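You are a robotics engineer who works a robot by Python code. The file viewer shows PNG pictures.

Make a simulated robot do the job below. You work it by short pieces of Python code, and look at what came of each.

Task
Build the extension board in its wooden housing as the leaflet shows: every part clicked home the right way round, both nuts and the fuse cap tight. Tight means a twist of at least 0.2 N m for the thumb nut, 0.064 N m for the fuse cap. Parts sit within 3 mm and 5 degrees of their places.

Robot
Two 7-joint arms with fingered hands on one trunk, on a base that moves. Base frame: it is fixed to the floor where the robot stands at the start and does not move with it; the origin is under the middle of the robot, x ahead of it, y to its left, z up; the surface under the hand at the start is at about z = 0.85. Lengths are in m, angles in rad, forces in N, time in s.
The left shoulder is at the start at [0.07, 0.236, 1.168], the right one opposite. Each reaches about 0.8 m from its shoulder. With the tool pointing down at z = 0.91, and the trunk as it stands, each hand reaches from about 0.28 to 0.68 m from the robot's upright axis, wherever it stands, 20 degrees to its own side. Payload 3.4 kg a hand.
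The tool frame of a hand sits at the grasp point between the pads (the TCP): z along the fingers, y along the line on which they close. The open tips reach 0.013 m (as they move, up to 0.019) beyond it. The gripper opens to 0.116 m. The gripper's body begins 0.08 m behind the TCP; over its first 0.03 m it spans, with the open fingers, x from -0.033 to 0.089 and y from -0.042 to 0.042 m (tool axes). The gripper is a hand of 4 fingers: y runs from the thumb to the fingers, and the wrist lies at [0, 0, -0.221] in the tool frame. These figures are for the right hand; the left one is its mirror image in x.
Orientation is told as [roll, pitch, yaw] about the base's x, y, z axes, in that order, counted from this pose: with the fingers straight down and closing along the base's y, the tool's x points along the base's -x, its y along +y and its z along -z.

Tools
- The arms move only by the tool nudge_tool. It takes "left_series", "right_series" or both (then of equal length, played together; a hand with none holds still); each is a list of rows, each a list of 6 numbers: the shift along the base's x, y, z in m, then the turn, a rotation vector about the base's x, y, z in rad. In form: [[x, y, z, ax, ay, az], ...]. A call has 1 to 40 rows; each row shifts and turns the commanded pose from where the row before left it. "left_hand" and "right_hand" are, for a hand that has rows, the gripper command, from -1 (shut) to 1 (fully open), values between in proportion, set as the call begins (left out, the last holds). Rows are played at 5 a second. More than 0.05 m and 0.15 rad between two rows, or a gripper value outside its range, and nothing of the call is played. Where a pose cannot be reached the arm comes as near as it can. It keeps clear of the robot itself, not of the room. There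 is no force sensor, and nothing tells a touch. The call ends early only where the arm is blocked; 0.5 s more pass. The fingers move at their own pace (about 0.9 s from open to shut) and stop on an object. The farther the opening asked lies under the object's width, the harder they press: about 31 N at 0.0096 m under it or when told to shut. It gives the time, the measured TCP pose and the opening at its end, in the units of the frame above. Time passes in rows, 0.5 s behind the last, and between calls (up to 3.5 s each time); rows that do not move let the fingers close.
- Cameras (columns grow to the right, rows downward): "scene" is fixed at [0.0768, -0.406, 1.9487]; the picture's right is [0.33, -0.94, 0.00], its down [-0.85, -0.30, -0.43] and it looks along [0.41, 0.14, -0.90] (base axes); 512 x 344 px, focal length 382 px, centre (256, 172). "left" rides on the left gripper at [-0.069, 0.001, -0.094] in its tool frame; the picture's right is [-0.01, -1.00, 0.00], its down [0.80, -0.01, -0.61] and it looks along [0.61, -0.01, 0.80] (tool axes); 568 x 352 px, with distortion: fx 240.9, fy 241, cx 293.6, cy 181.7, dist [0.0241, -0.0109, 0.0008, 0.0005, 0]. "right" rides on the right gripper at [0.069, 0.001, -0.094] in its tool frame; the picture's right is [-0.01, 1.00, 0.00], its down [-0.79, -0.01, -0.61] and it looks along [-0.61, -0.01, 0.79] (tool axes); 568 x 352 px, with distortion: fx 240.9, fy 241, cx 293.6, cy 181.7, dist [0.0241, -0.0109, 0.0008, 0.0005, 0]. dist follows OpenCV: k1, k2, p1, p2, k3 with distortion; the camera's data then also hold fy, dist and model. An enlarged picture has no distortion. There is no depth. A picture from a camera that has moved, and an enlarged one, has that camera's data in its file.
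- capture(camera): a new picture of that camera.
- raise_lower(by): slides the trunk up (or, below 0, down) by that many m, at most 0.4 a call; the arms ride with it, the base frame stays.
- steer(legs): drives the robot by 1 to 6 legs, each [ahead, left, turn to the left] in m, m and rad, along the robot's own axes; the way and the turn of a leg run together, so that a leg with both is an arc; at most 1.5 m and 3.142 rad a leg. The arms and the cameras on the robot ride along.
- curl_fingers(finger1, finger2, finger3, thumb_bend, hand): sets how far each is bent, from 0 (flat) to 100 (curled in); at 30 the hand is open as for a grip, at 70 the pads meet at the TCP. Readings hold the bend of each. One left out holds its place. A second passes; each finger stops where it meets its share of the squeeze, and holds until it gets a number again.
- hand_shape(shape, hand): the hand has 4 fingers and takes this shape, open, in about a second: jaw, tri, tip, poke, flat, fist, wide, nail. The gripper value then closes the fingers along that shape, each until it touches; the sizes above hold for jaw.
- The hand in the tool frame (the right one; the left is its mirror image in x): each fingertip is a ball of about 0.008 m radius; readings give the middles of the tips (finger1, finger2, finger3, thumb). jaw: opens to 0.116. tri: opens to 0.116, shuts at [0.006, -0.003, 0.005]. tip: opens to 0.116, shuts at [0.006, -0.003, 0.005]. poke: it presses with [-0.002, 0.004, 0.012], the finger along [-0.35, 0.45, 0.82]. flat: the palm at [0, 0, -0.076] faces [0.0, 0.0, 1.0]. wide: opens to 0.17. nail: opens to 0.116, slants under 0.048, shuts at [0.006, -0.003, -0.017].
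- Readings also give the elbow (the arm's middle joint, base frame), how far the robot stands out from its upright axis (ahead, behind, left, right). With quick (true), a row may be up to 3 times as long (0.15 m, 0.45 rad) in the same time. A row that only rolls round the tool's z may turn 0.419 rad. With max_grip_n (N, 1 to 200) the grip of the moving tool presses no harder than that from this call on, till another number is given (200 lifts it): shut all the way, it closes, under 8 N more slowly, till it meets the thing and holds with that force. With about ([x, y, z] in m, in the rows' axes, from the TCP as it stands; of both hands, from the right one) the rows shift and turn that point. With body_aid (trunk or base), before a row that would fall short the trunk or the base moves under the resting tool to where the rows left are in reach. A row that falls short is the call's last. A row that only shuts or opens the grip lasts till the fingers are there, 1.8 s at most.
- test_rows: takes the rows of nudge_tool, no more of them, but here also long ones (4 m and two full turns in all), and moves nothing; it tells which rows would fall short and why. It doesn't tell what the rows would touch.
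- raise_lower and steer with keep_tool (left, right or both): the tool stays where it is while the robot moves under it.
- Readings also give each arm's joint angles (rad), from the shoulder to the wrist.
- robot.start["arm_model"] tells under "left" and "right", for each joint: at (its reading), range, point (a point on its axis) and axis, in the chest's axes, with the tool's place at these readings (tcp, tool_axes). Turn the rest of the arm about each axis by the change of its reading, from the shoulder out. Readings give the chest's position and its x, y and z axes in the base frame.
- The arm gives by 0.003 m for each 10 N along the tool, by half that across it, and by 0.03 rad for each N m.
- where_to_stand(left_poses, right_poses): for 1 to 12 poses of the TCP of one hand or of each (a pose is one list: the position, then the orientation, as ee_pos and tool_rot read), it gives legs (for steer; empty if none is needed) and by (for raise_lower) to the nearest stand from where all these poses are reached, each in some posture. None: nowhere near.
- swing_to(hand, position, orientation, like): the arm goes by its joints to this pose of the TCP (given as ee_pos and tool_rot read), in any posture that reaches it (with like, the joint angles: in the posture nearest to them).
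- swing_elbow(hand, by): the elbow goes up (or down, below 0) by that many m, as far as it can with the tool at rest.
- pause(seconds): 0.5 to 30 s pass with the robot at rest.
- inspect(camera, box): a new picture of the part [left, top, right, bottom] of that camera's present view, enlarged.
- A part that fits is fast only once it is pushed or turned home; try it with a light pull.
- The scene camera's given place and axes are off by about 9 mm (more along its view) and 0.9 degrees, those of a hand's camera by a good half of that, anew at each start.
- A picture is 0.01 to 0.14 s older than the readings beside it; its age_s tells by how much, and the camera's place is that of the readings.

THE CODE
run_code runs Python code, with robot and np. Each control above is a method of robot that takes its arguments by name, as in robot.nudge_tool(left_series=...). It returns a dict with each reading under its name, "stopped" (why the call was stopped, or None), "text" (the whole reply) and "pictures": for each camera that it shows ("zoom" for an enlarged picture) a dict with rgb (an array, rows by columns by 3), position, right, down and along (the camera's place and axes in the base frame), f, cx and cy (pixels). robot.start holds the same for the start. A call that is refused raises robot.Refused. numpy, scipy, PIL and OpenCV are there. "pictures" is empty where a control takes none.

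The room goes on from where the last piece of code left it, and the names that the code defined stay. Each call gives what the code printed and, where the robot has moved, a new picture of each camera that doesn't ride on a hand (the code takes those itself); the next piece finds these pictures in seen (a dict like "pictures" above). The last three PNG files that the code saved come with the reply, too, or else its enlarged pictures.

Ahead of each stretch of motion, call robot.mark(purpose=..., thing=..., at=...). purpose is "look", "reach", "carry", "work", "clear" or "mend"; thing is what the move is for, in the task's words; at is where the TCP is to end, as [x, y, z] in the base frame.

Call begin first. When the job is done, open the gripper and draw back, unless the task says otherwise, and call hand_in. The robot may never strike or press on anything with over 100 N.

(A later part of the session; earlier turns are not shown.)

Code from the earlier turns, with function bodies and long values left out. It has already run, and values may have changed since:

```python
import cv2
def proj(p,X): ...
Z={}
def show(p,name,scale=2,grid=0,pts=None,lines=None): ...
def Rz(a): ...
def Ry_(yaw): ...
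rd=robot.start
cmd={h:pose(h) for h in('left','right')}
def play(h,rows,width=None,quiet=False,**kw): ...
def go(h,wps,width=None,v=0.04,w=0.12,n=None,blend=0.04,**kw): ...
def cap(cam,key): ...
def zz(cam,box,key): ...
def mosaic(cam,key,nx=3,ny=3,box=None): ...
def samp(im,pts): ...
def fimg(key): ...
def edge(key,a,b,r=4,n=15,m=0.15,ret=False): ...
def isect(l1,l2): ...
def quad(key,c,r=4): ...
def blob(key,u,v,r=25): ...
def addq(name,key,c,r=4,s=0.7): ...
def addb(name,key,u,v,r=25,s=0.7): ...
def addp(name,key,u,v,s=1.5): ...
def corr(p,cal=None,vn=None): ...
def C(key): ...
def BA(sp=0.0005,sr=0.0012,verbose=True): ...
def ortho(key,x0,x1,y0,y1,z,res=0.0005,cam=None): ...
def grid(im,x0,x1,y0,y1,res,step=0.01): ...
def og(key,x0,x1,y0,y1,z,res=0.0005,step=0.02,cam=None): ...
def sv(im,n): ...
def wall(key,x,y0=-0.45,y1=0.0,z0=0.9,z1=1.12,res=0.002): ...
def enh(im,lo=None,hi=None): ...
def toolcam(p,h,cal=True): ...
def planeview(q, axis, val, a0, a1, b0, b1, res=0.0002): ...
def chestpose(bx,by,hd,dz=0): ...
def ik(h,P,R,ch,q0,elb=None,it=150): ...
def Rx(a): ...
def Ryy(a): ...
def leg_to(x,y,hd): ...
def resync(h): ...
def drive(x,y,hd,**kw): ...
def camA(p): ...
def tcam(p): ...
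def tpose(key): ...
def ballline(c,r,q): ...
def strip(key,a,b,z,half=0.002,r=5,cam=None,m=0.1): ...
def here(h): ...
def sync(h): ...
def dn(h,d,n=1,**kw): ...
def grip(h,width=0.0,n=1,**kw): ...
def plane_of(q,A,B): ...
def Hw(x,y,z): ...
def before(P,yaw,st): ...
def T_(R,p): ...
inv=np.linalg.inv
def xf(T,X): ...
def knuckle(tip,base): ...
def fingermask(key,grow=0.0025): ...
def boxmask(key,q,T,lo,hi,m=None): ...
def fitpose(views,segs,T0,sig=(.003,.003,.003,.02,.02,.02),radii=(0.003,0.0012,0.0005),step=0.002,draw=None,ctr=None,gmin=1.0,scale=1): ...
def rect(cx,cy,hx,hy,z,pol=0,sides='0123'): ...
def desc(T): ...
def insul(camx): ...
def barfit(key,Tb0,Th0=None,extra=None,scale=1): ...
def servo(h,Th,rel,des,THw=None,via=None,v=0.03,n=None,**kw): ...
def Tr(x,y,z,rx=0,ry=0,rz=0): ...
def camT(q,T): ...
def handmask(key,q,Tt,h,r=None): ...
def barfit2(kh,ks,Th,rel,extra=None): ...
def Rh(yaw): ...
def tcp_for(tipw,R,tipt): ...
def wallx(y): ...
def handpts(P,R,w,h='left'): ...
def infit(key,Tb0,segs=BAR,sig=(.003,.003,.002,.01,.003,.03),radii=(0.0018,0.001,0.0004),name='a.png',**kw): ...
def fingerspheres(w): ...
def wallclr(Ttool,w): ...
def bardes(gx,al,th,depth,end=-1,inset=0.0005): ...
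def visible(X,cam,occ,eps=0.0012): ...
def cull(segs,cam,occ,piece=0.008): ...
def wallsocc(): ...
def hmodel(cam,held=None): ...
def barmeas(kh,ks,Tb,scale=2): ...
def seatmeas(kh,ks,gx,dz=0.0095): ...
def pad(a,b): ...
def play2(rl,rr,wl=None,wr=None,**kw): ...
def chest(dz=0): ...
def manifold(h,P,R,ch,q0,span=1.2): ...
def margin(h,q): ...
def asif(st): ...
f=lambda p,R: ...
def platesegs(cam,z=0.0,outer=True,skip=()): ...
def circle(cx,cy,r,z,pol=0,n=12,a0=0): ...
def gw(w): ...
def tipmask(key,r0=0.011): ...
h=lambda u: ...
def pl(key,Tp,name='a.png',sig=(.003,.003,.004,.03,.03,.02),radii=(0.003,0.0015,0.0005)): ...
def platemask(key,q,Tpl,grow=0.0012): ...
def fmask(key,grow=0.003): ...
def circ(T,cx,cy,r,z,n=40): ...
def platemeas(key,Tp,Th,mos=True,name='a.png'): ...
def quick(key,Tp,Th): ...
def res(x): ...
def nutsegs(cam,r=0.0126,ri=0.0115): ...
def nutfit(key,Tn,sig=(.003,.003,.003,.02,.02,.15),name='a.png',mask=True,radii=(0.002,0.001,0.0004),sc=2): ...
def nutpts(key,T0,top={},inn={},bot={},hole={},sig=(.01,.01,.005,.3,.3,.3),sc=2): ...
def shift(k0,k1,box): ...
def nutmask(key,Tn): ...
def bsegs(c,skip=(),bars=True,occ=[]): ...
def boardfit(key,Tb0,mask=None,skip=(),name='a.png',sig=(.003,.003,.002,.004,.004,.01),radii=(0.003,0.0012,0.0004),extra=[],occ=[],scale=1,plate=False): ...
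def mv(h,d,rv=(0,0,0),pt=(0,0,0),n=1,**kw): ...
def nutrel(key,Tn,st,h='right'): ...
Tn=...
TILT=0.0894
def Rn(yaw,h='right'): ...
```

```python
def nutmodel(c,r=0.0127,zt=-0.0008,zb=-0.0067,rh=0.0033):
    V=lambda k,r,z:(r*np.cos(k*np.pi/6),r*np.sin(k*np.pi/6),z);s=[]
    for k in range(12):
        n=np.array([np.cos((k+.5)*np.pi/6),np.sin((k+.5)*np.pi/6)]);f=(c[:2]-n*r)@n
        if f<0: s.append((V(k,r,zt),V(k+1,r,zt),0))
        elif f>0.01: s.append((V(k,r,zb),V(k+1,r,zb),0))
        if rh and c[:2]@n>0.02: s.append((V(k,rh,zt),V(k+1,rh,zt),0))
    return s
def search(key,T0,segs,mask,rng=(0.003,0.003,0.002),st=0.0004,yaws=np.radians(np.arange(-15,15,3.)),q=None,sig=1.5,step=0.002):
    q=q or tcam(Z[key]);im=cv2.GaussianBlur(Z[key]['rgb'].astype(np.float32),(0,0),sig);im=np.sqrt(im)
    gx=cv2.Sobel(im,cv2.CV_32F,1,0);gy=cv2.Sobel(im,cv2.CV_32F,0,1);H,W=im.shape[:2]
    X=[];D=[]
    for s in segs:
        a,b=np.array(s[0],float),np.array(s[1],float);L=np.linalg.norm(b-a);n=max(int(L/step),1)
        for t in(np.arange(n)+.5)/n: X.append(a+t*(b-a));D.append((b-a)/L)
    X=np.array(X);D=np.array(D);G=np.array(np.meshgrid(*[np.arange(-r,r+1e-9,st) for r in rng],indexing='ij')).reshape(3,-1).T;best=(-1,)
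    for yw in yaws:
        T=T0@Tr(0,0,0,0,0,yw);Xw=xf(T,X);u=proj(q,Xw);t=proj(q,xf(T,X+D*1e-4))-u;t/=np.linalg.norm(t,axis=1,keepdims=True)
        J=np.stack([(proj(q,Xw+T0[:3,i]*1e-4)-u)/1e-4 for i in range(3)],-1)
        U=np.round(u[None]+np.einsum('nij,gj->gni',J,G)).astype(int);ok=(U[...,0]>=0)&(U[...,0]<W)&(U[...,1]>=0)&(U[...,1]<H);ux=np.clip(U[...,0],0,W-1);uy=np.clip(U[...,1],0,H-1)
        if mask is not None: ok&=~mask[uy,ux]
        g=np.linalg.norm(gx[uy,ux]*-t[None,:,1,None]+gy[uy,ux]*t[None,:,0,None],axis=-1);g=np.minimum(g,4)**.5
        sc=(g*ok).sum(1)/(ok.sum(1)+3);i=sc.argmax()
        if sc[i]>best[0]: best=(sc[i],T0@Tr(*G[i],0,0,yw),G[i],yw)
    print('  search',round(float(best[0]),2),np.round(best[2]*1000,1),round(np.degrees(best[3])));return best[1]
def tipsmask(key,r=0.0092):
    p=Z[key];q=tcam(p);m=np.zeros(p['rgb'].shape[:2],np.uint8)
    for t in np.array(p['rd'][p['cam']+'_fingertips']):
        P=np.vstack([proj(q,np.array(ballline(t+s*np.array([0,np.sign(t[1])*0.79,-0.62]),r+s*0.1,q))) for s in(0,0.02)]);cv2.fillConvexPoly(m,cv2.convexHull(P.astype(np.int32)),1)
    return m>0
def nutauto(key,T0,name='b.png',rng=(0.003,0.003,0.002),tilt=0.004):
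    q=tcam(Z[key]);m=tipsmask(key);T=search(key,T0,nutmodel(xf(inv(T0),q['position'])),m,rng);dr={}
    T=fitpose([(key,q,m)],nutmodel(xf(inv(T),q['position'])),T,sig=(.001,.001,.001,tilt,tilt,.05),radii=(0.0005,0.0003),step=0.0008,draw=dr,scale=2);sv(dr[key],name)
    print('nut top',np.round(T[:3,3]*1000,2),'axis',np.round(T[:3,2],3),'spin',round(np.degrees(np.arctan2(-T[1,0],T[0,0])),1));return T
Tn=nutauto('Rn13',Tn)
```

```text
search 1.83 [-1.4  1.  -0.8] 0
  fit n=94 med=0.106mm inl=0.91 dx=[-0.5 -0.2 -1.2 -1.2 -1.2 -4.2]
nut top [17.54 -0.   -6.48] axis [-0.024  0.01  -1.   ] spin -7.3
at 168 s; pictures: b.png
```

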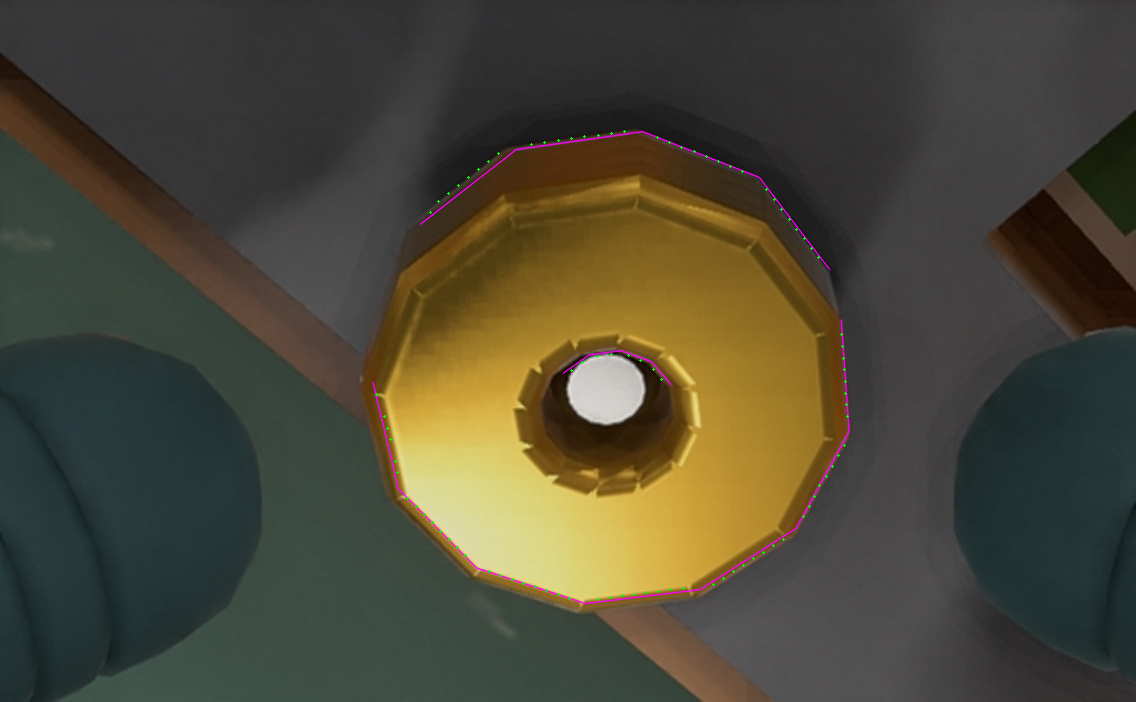

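```python
Tn=nutpts('Rn13',Tn,top={0:(640,175),1:(766,223),2:(842,320),3:(847,441),4:(792,540),5:(695,599),6:(581,613),7:(471,575),8:(391,498),9:(361,381),10:(399,274),11:(504,195)},inn={0:(636,207),1:(748,249),2:(815,336),3:(823,438),4:(779,529),5:(689,587),6:(584,600),7:(481,568),8:(407,496),9:(385,396),10:(423,296)},bot={0:(636,131),1:(756,175),11:(505,150),10:(406,232)})
def regrip(h,Tn,tgt,Rnew,n=3,**kw):
    p,R=cmd[h];Pm,Rm=here(h);X=p+R@Tn[:3,3]+(Rm-R)@Tn[:3,3]
    Rc=R@Rm.T@Rnew if False else Rnew
    P=X-Rc@np.array(tgt);print('  move',np.round((P-p)*1000,1));return go(h,[(P,Rc)],n=n,**kw)
yw=np.radians(-42)
regrip('right',Tn,[0.0196,-0.0006,-0.0105],Rn(yw))
zz('right',[220,90,360,177],'Rn14');show(Z['Rn14'],'b.png',2)
```

```text
res 0.81 nut top [18.22 -0.3  -8.22] axis [-0.011  0.016 -1.   ]
  move [ 2.5 -0.4 -0.8]
right pos [ 0.3968 -0.4198  0.901 ] rot [ 0.002 -0.088 -0.732] err mm [2.4 0.4 1.1] erot [ 0.002 -0.     0.001] w 0.0331 q [1.543, 0.632, -1.6, 1.937, -1.688, 1.573, -2.676]
at 169 s; pictures: scene, b.png
```

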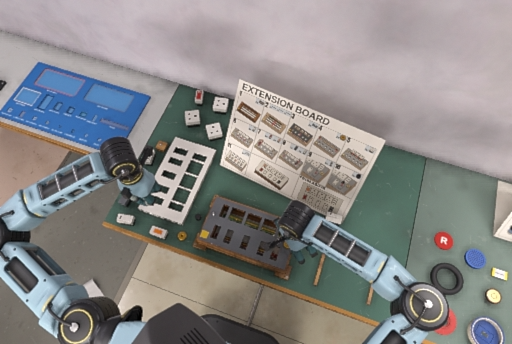

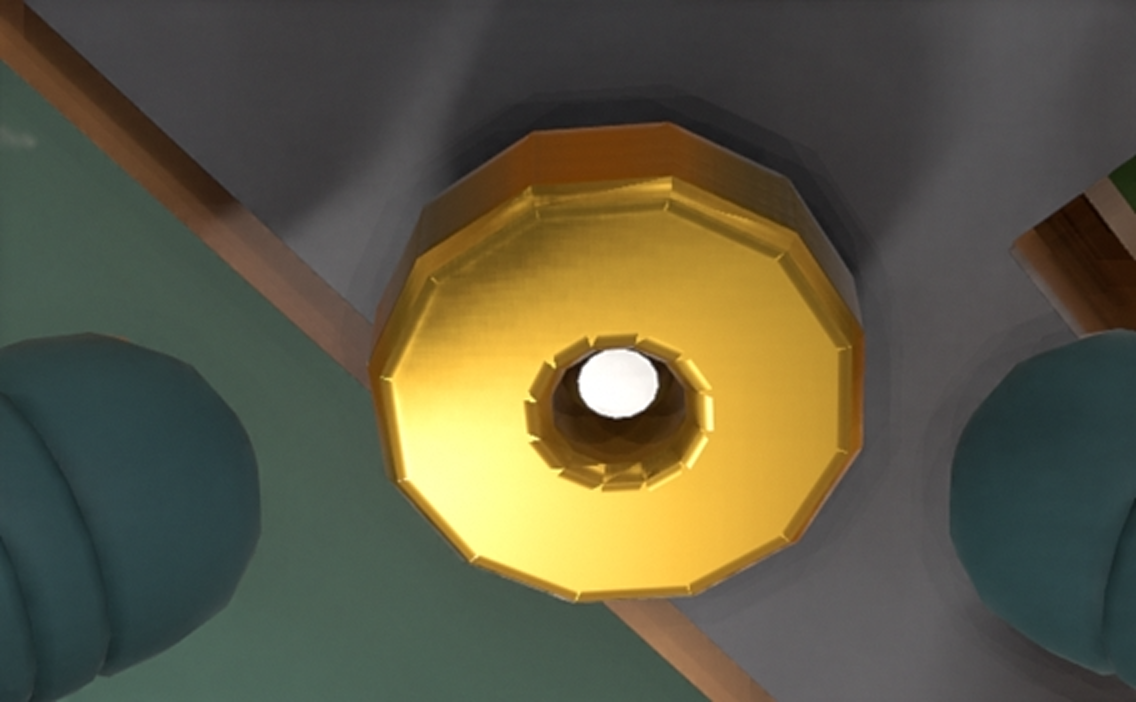

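```python
Tn=nutpts('Rn14',Tn,top={0:(672,177),1:(795,234),2:(861,336),3:(862,455),4:(796,546),5:(693,598),6:(576,602),7:(468,561),8:(390,483),9:(369,373),10:(414,263),11:(529,186)},inn={0:(666,208),1:(777,258),2:(836,349),3:(838,449),4:(783,538),5:(689,586),6:(579,590),7:(478,554),8:(407,480),9:(393,380),10:(438,283),11:(538,215)},bot={0:(668,123),1:(791,179),11:(531,132),10:(421,209)})
PIN=np.array([0.0196,-0.0003,-0.0105])
def twist(h,ang,dz=0,pt=None,rate=0.14,lat=(0,0),**kw):
    pt=PIN*([1,1,1] if h=='right' else [-1,1,1]) if pt is None else np.array(pt)
    N=int(np.ceil(abs(ang)/rate))+(1 if abs(ang)>0.5 else 0);wt=np.ones(N)
    if N>=4: wt[0]=wt[-1]=0.5
    wt/=wt.sum();p,R=cmd[h];c=R@pt;rows=[]
    for w in wt:
        c2=Rz(ang*w)@c;rows.append([float(x) for x in list(c-c2+[lat[0]*w,lat[1]*w,dz*w])+[0,0,ang*w]]);c=c2
    return play(h,rows,**kw)
grip('right',0.0,max_grip_n=14);print(rd['right_fingertips'])
zz('right',[220,90,360,177],'Rn15');show(Z['Rn15'],'a.png',2)
robot.mark(purpose='work',thing='right thumb nut',at=[0.39,-0.39,0.897])
twist('right',-np.pi/2,dz=-0.002);print(rd['right_fingertips'])
zz('right',[220,90,360,177],'Rn16');show(Z['Rn16'],'b.png',2)
```

```text
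res 0.96 nut top [ 19.36   0.27 -10.25] axis [-0.076 -0.001 -0.997]
right pos [ 0.3967 -0.4195  0.9013] rot [ 0.002 -0.088 -0.732] err mm [2.3 0.7 1.4] erot [ 0.002 -0.     0.001] w 0.0108 q [1.543, 0.632, -1.6, 1.939, -1.688, 1.573, -2.674]
[[0.0182, 0.0183, -0.0165], [-0.0197, 0.0071, -0.0173], [-0.0189, -0.0064, -0.0171], [0.0192, -0.0174, -0.0168]]
right pos [ 0.3656 -0.4192  0.903 ] rot [ 0.    -0.083 -2.297] err mm [0.1 2.9 5.1] erot [ 0.005 -0.004  0.007] w 0.0093 q [1.484, 0.635, -1.55, 1.946, -1.609, 1.642, -1.107]
[[0.0186, 0.0149, -0.0194], [-0.0187, 0.0053, -0.0183], [-0.0182, -0.0046, -0.0189], [0.0189, -0.0143, -0.0195]]
at 174 s; pictures: scene, a.png, b.png
```

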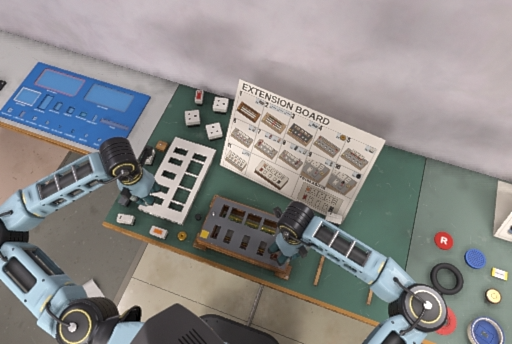

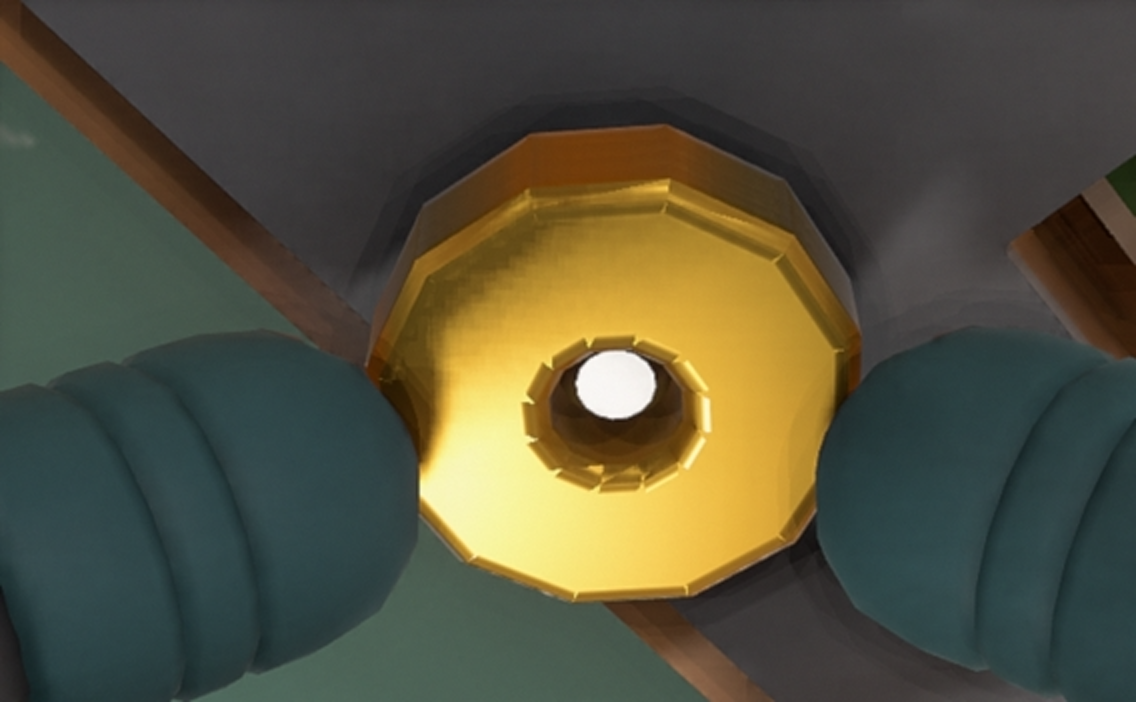

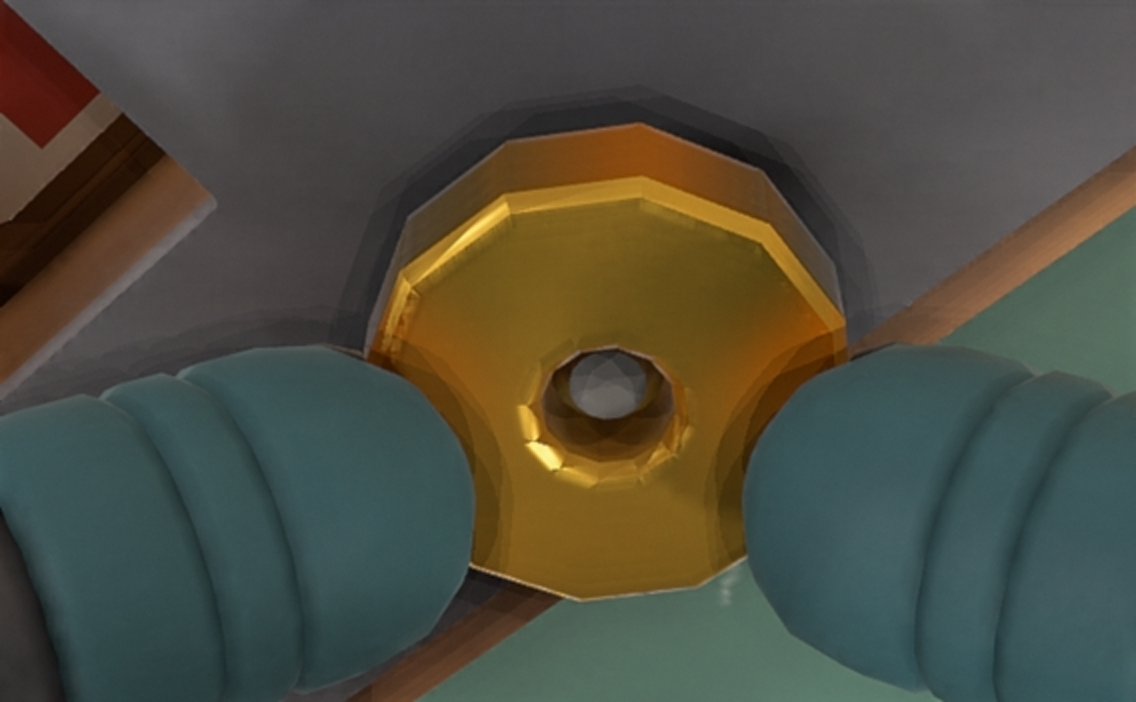

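```python
Tn=nutpts('Rn16',Tn,top={0:(643,176),1:(768,225),2:(844,325),5:(698,587),6:(581,601),7:(470,566),10:(400,270),11:(504,193)},inn={0:(639,198),1:(760,243),11:(511,212)},bot={0:(642,123),1:(763,168),11:(508,141),10:(408,216)})
twist('right',-np.radians(105),dz=-0.001);print(rd['right_fingertips'])
zz('right',[220,90,360,177],'Rn17');show(Z['Rn17'],'b.png',2)
```

```text
res 1.05 nut top [19.01 -0.24 -9.33] axis [-0.073 -0.004 -0.997]
right pos [ 0.3686 -0.3867  0.9009] rot [-0.003 -0.081  2.153] err mm [1. 3. 4.] erot [-0.005 -0.007  0.006] w 0.0098 q [1.445, 0.625, -1.513, 1.943, -1.613, 1.532, 0.73]
[[0.0193, 0.0137, -0.0186], [-0.0187, 0.0053, -0.0183], [-0.0182, -0.0046, -0.0189], [0.0189, -0.0143, -0.0195]]
at 177 s; pictures: scene, b.png
```

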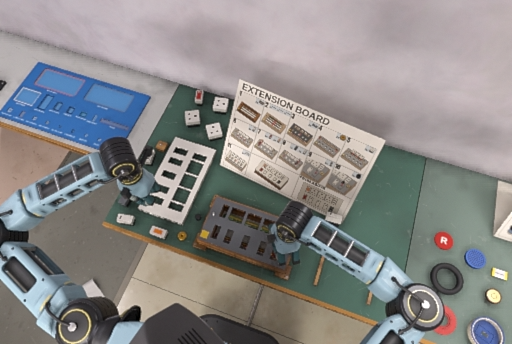

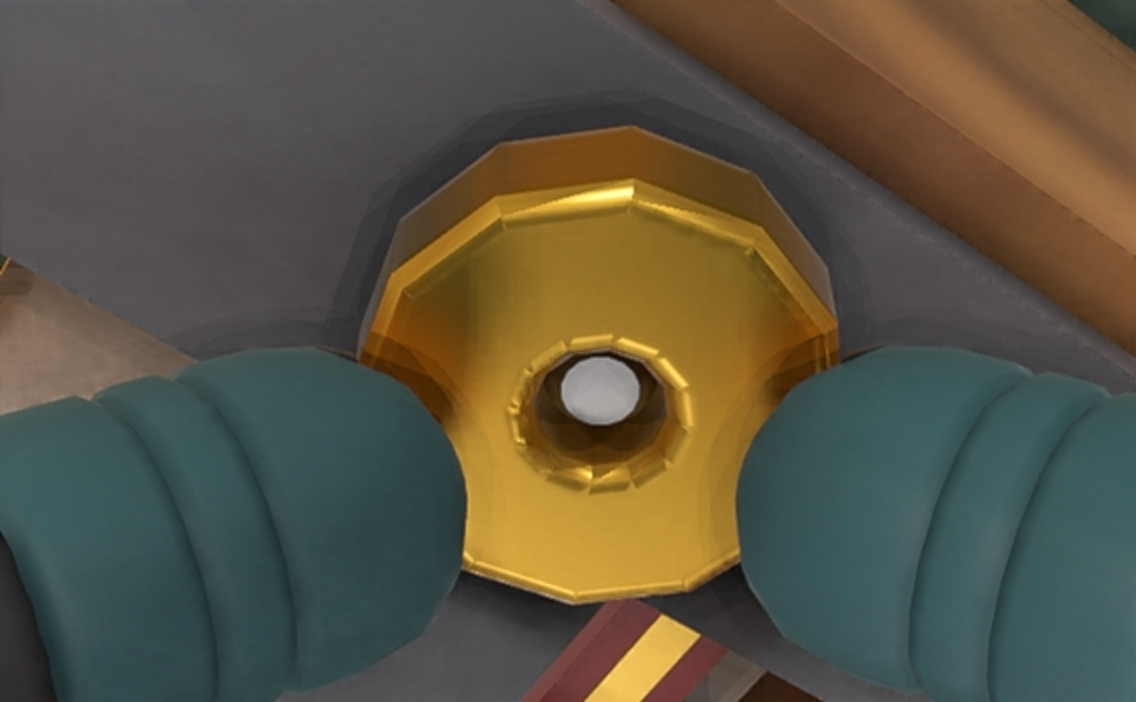

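```python
twist('right',-np.radians(123),dz=-0.0005);print(rd['right_fingertips'])
zz('right',[220,90,360,177],'Rn18');show(Z['Rn18'],'b.png',2)
mosaic('right','mR73',2,2);show(Z['mR73'],'a.png',1)
```

```text
right pos [ 0.4012 -0.4045  0.902 ] rot [-0.001 -0.084  0.003] err mm [1.7 1.9 5.6] erot [-0.001  0.005  0.003] w 0.0095 q [1.428, 0.621, -1.492, 1.927, -1.766, 1.583, 2.864]
[[0.0193, 0.0137, -0.0186], [-0.0187, 0.0053, -0.0183], [-0.0182, -0.0046, -0.0189], [0.0189, -0.0143, -0.0195]]
at 181 s; pictures: scene, b.png, a.png
```

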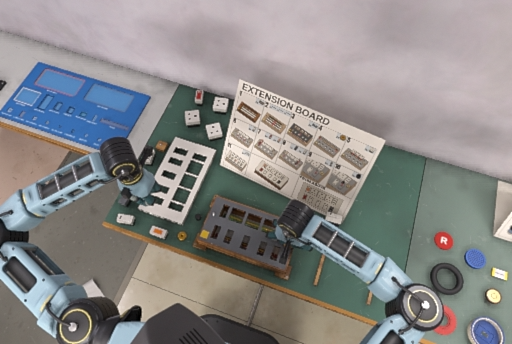

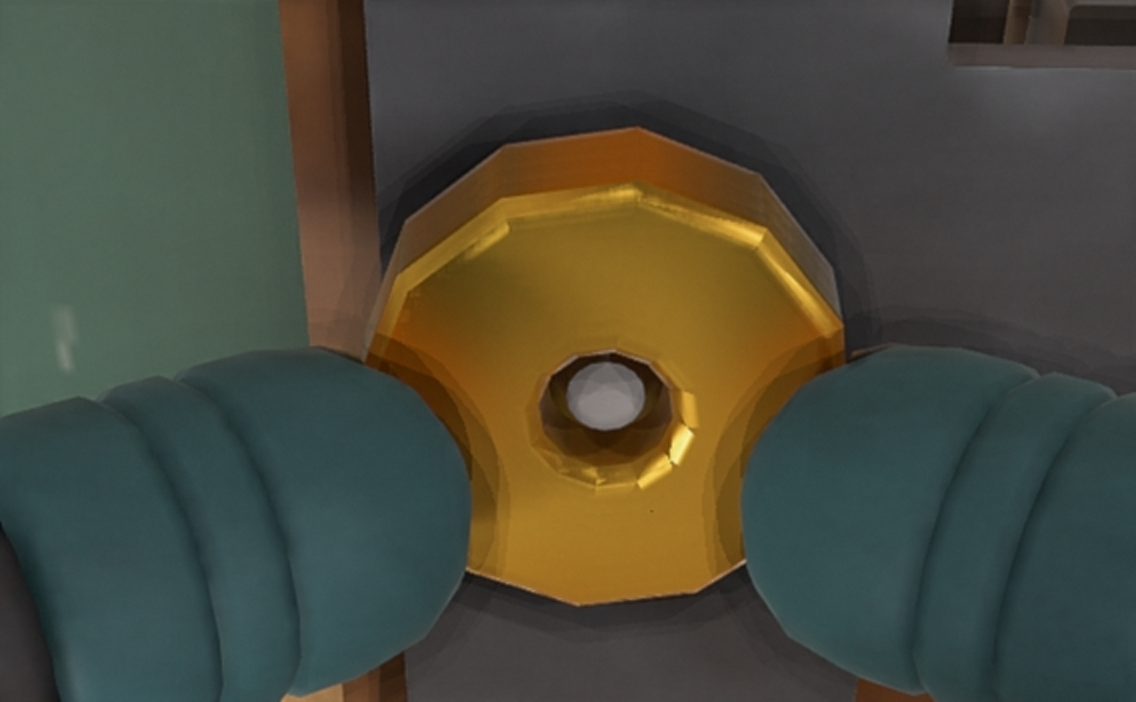

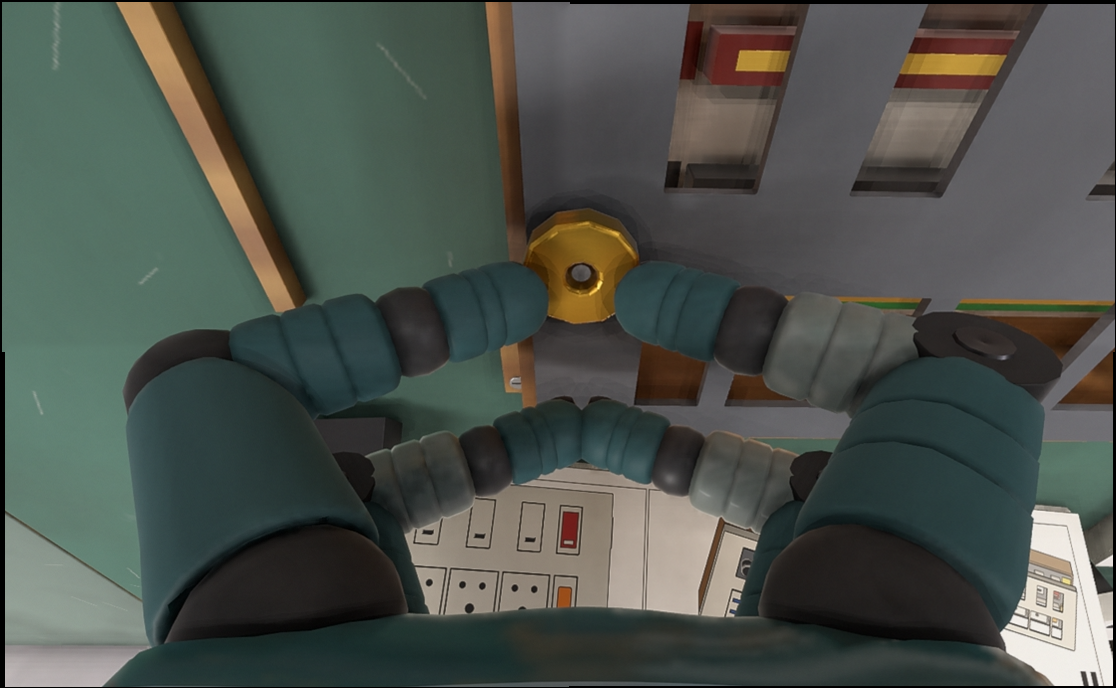

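```python
def twrows(h,ang,dz=0,pt=None,rate=0.3,lat=(0,0),R=None,zfirst=False):
    pt=PIN*([1,1,1] if h=='right' else [-1,1,1]) if pt is None else np.array(pt)
    N=int(np.ceil(abs(ang)/rate))+(2 if abs(ang)>0.5 else 0);wt=np.ones(N)
    if N>=5: wt[0]=wt[-1]=0.3;wt[1]=wt[-2]=0.7
    wt/=wt.sum();R=cmd[h][1] if R is None else R;c=R@pt;rows=[]
    for w in wt:
        c2=Rz(ang*w)@c;rows.append([float(x) for x in list(c-c2+[lat[0]*w,lat[1]*w,dz*w])+[0,0,ang*w]]);c=c2
    return rows
def back(h,ang,dz=0.0015,width=0.036,**kw):
    return play(h,[[0,0,dz,0,0,0],[0]*6]+twrows(h,ang,rate=0.38,**kw),width=width,quick=True)
back('right',np.radians(322))
zz('right',[220,90,360,177],'Rn19');show(Z['Rn19'],'a.png',2)
```

```text
right pos [ 0.3975 -0.4182  0.8998] rot [ 0.001 -0.089 -0.659] err mm [2.2 0.9 1.9] erot [ 0.001 -0.     0.004] w 0.035 q [1.534, 0.632, -1.611, 1.937, -1.705, 1.557, -2.744]
at 186 s; pictures: scene, a.png
```

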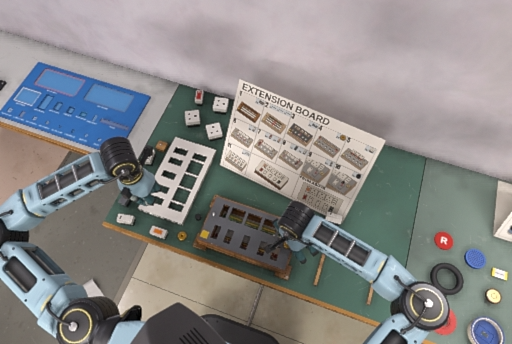

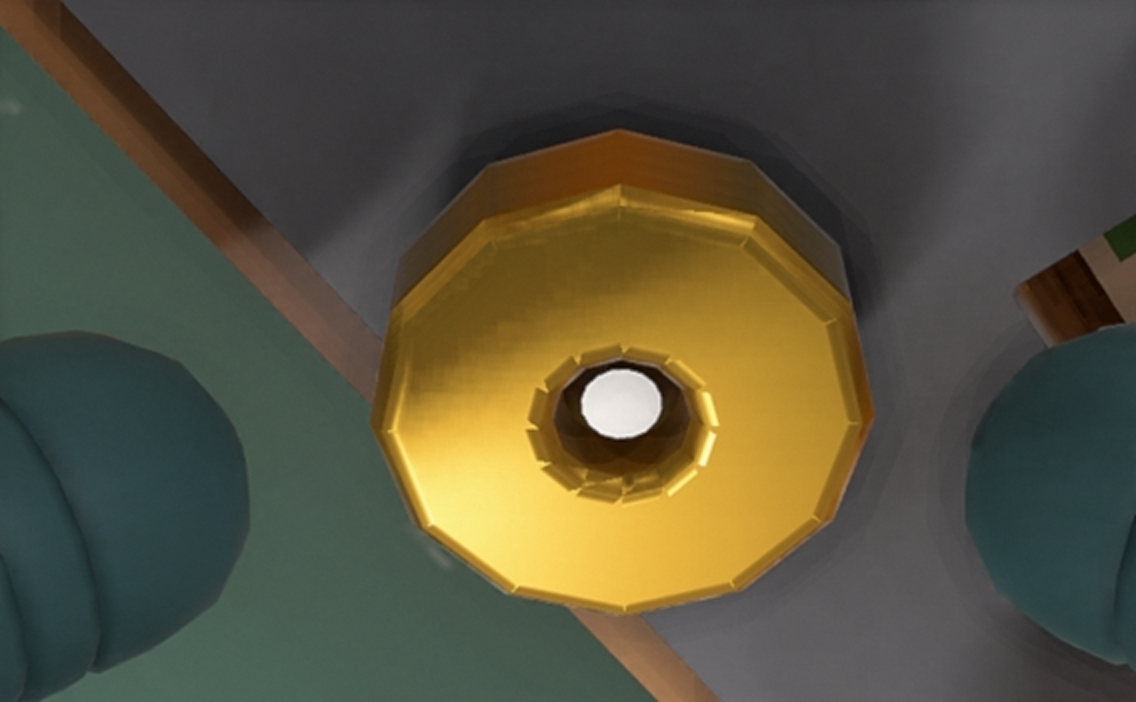

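```python
def stroke(h,ang,dz=-0.0025,f=20,rate=0.25,**kw):
    grip(h,0.0,max_grip_n=f,quiet=True)
    r=play(h,twrows(h,-ang,dz=dz,rate=rate,**kw),quick=rate>0.14);print(rd[h+'_fingertips']);return r
stroke('right',np.radians(321))
zz('right',[220,90,360,177],'Rn20');show(Z['Rn20'],'a.png',2)
```

```text
right pos [ 0.4015 -0.4043  0.8989] rot [ 0.004 -0.085  0.018] err mm [2.1 1.8 3.5] erot [0.004 0.004 0.001] w 0.0092 q [1.431, 0.628, -1.496, 1.934, -1.761, 1.576, 2.848]
[[0.0189, 0.0146, -0.0186], [-0.0188, 0.0052, -0.0188], [-0.0191, -0.0048, -0.0181], [0.0198, -0.0134, -0.019]]
at 193 s; pictures: scene, a.png
```

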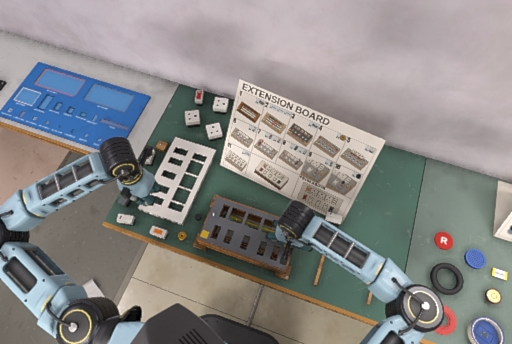

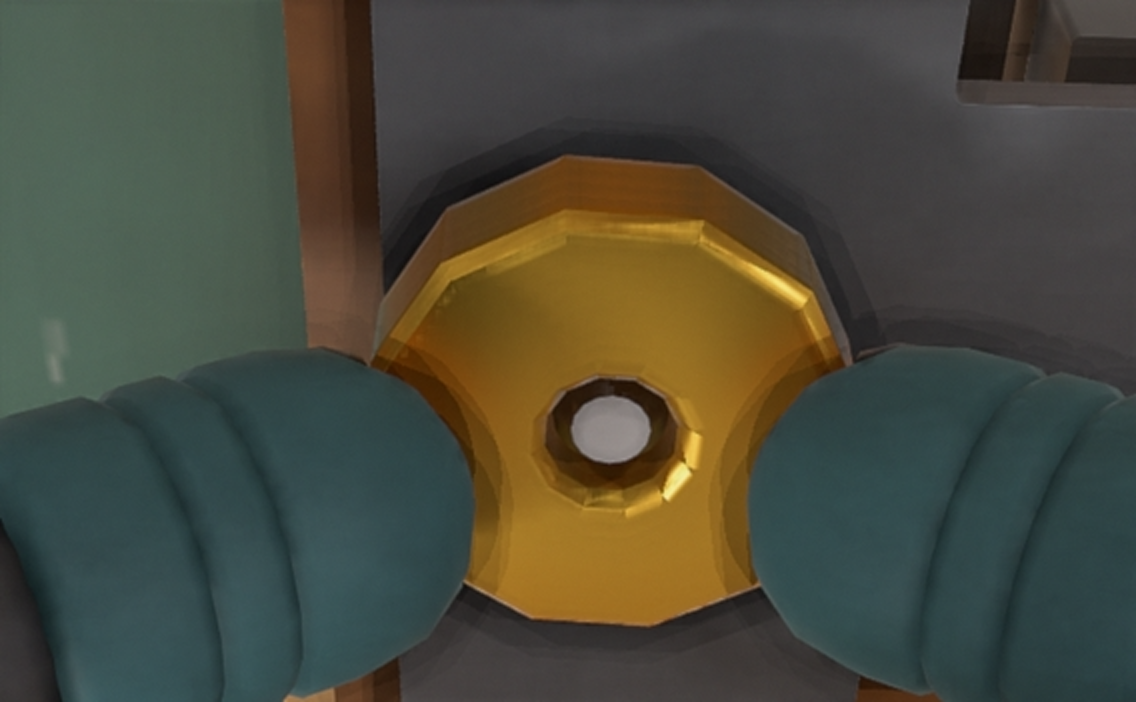

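```python
back('right',np.radians(321))
zz('right',[220,90,360,177],'Rn21');show(Z['Rn21'],'a.png',2)
stroke('right',np.radians(321),f=25)
zz('right',[220,90,360,177],'Rn22');show(Z['Rn22'],'b.png',2)
```

```text
right pos [ 0.3966 -0.4187  0.8984] rot [-0.001 -0.086 -0.662] err mm [1.3 0.4 1.5] erot [0.001 0.003 0.001] w 0.0361 q [1.522, 0.634, -1.606, 1.936, -1.71, 1.559, -2.747]
right pos [ 0.4026 -0.404   0.8986] rot [-0.001 -0.084  0.018] err mm [3.2 2.1 4.2] erot [-0.001  0.005  0.   ] w 0.0096 q [1.445, 0.625, -1.503, 1.929, -1.751, 1.574, 2.847]
[[0.0184, 0.0135, -0.0187], [-0.0189, 0.0043, -0.0196], [-0.0187, -0.0053, -0.0193], [0.0193, -0.0132, -0.0188]]
at 205 s; pictures: scene, a.png, b.png
```

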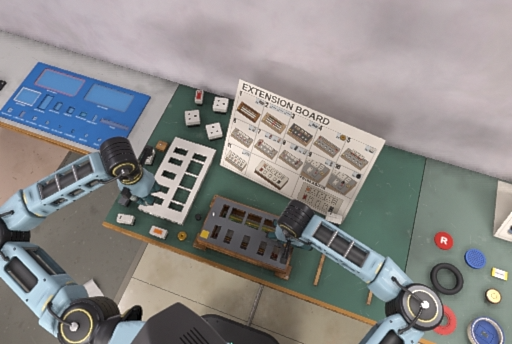

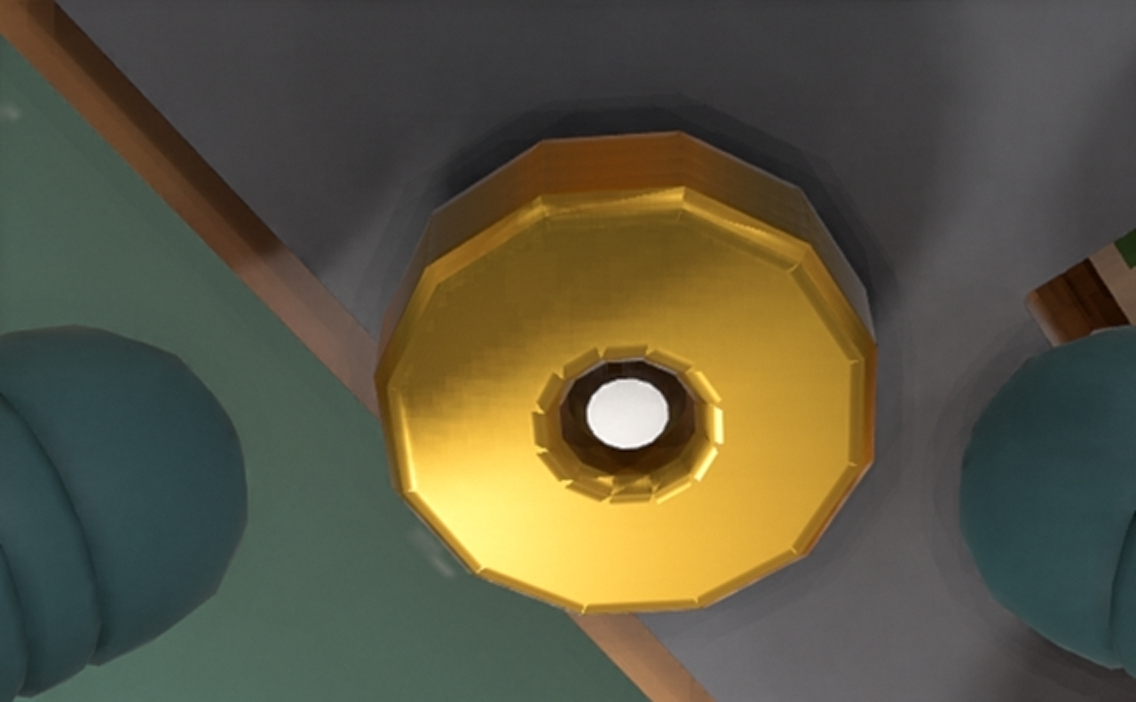

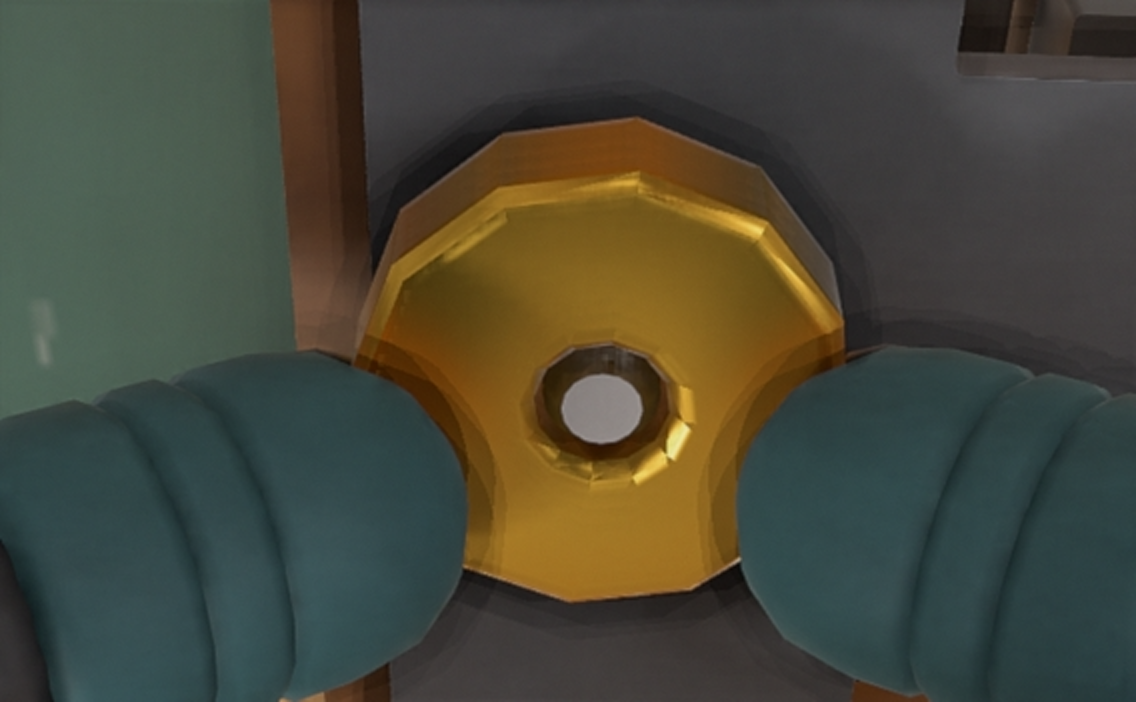

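```python
back('right',np.radians(321))
zz('right',[220,90,360,177],'Rn23')
stroke('right',np.radians(105),f=40,dz=-0.005)
zz('right',[220,90,360,177],'Rn24')
play('right',twrows('right',-np.radians(105),dz=-0.001,rate=0.2),quick=True);print(rd['right_fingertips'])
zz('right',[220,90,360,177],'Rn25')
def crop(k): return cv2.resize(Z[k]['rgb'][40:330,160:460],None,fx=1.8,fy=1.8,interpolation=cv2.INTER_CUBIC)
sv(np.hstack([crop(k) for k in('Rn23','Rn24','Rn25')]),'a.png')
```

```text
right pos [ 0.3961 -0.4181  0.8963] rot [-0.002 -0.088 -0.662] err mm [0.8 1.  0.4] erot [-0.001  0.002  0.001] w 0.0353 q [1.518, 0.625, -1.609, 1.93, -1.716, 1.557, -2.744]
right pos [ 0.3642 -0.4173  0.8972] rot [-0.001 -0.083 -2.491] err mm [1.4 2.  6.3] erot [ 0.005 -0.005  0.005] w 0.0106 q [1.433, 0.634, -1.518, 1.939, -1.635, 1.648, -0.918]
[[0.0193, 0.0143, -0.0188], [-0.019, 0.0043, -0.0202], [-0.019, -0.005, -0.0201], [0.018, -0.015, -0.0203]]
right pos [ 0.3728 -0.3865  0.8964] rot [-0.005 -0.081  1.962] err mm [1.7 1.4 6.5] erot [-0.006 -0.008  0.007] w 0.0106 q [1.375, 0.625, -1.461, 1.939, -1.676, 1.552, 0.911]
[[0.0193, 0.0143, -0.0188], [-0.019, 0.0043, -0.0202], [-0.019, -0.005, -0.0201], [0.018, -0.015, -0.0203]]
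at 216 s; pictures: scene, a.png
```

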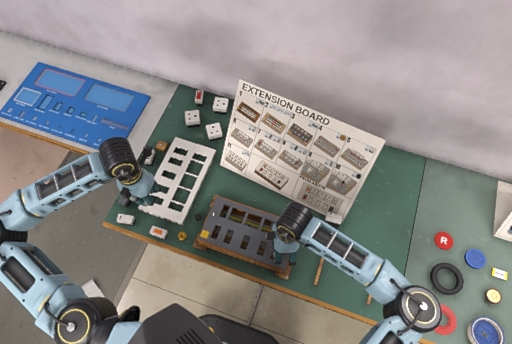

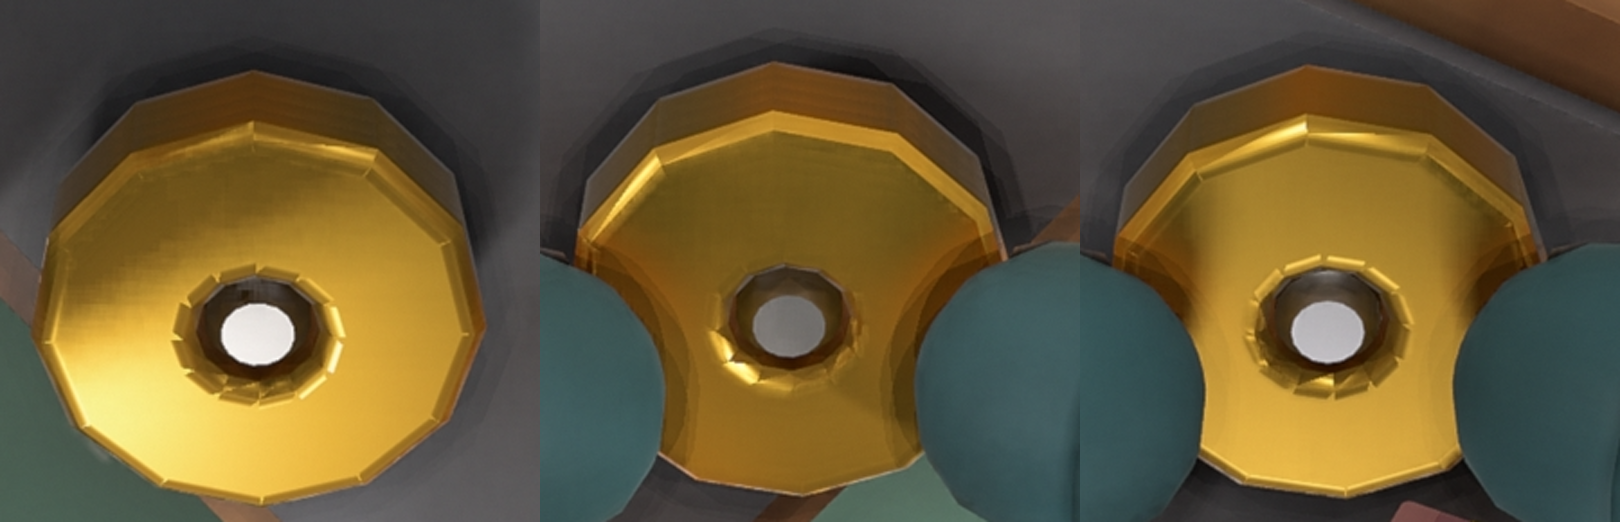

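```python
play('right',twrows('right',-np.radians(53),dz=-0.0015,rate=0.14));print(rd['right_fingertips'])
zz('right',[220,90,360,177],'Rn26')
play('right',twrows('right',-np.radians(53),dz=-0.0005,rate=0.14));print(rd['right_fingertips'])
zz('right',[220,90,360,177],'Rn27')
sv(np.hstack([crop(k) for k in('Rn25','Rn26','Rn27')]),'a.png')
```

```text
right pos [ 0.3919 -0.3863  0.8966] rot [-0.005 -0.084  1.03 ] err mm [2.6 2.7 8.2] erot [-0.007 -0.001 -0.   ] w 0.0107 q [1.367, 0.613, -1.447, 1.925, -1.752, 1.553, 1.833]
[[0.0194, 0.014, -0.0201], [-0.019, 0.0043, -0.0202], [-0.019, -0.005, -0.0201], [0.018, -0.015, -0.0203]]
right pos [ 0.4012 -0.4011  0.8952] rot [ 0.003 -0.083  0.107] err mm [1.9 3.2 7.3] erot [0.002 0.007 0.003] w 0.0107 q [1.356, 0.621, -1.428, 1.925, -1.806, 1.609, 2.744]
[[0.0194, 0.014, -0.0201], [-0.019, 0.0043, -0.0202], [-0.019, -0.005, -0.0201], [0.018, -0.015, -0.0203]]
at 221 s; pictures: scene, a.png
```

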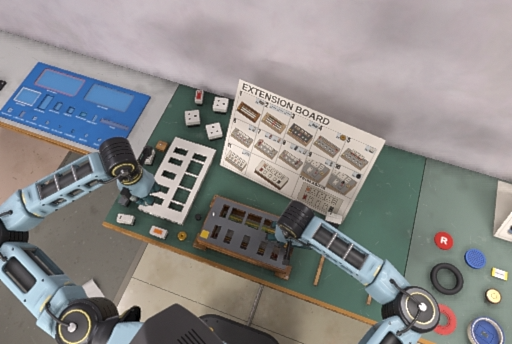

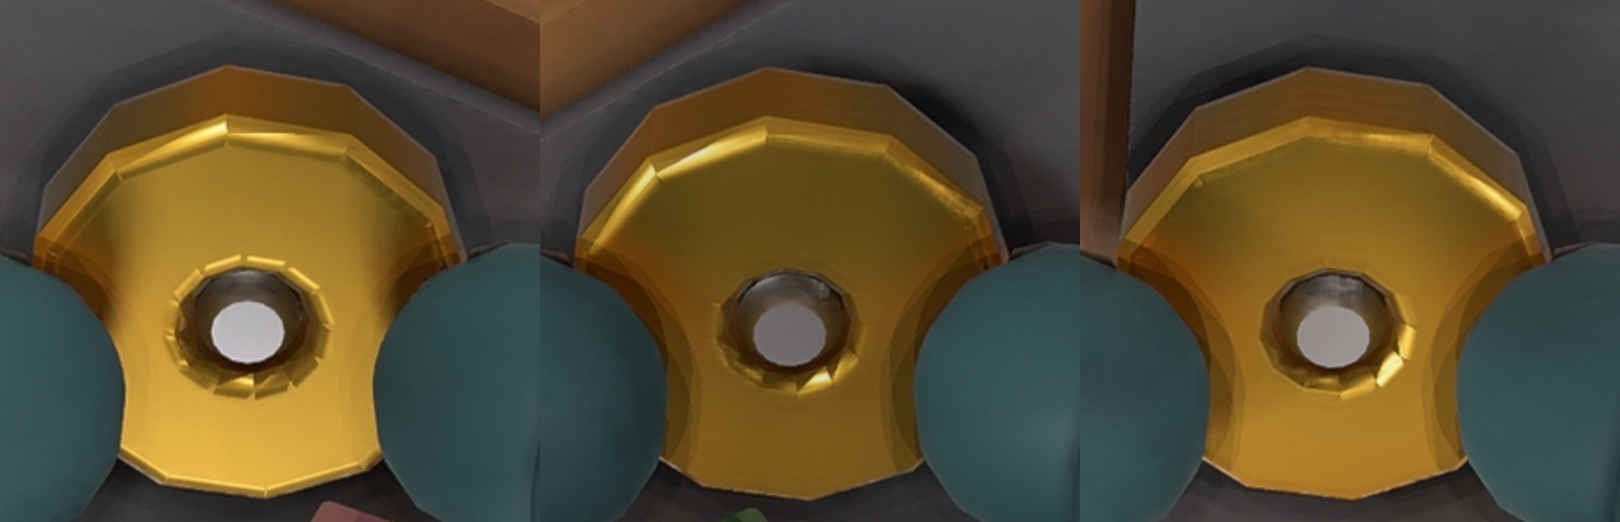

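```python
back('right',np.radians(270),dz=0.0068)
zz('right',[220,90,360,177],'Rn28');print(rd['right_elbow'])
stroke('right',np.radians(45),f=40,dz=-0.006,rate=0.14)
zz('right',[220,90,360,177],'Rn29')
play('right',twrows('right',-np.radians(45),dz=-0.001,rate=0.14));print(rd['right_fingertips'])
zz('right',[220,90,360,177],'Rn30')
sv(np.hstack([crop(k) for k in('Rn28','Rn29','Rn30')]),'a.png')
```

```text
right pos [ 0.3825 -0.4262  0.8948] rot [ 0.001 -0.091 -1.468] err mm [1.1 0.8 0.1] erot [-0.001 -0.001 -0.002] w 0.0355 q [1.48, 0.634, -1.573, 1.939, -1.693, 1.63, -1.943]
[0.2717, -0.6926, 1.1289]
right pos [ 0.3674 -0.4213  0.8958] rot [ 0.001 -0.082 -2.255] err mm [1.  1.5 7.1] erot [ 0.005 -0.005 -0.003] w 0.011 q [1.438, 0.639, -1.527, 1.946, -1.653, 1.651, -1.157]
[[0.0192, 0.0142, -0.0199], [-0.0174, 0.0047, -0.0191], [-0.0188, -0.0057, -0.0205], [0.0182, -0.0156, -0.0203]]
right pos [ 0.3593 -0.4069  0.8955] rot [ 0.    -0.076 -3.032] err mm [0.6 2.3 7.8] erot [ 0.001 -0.013  0.005] w 0.0111 q [1.415, 0.635, -1.504, 1.948, -1.623, 1.618, -0.374]
[[0.0192, 0.0142, -0.0199], [-0.0174, 0.0047, -0.0191], [-0.0188, -0.0057, -0.0205], [0.0182, -0.0156, -0.0203]]
at 231 s; pictures: scene, a.png
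```

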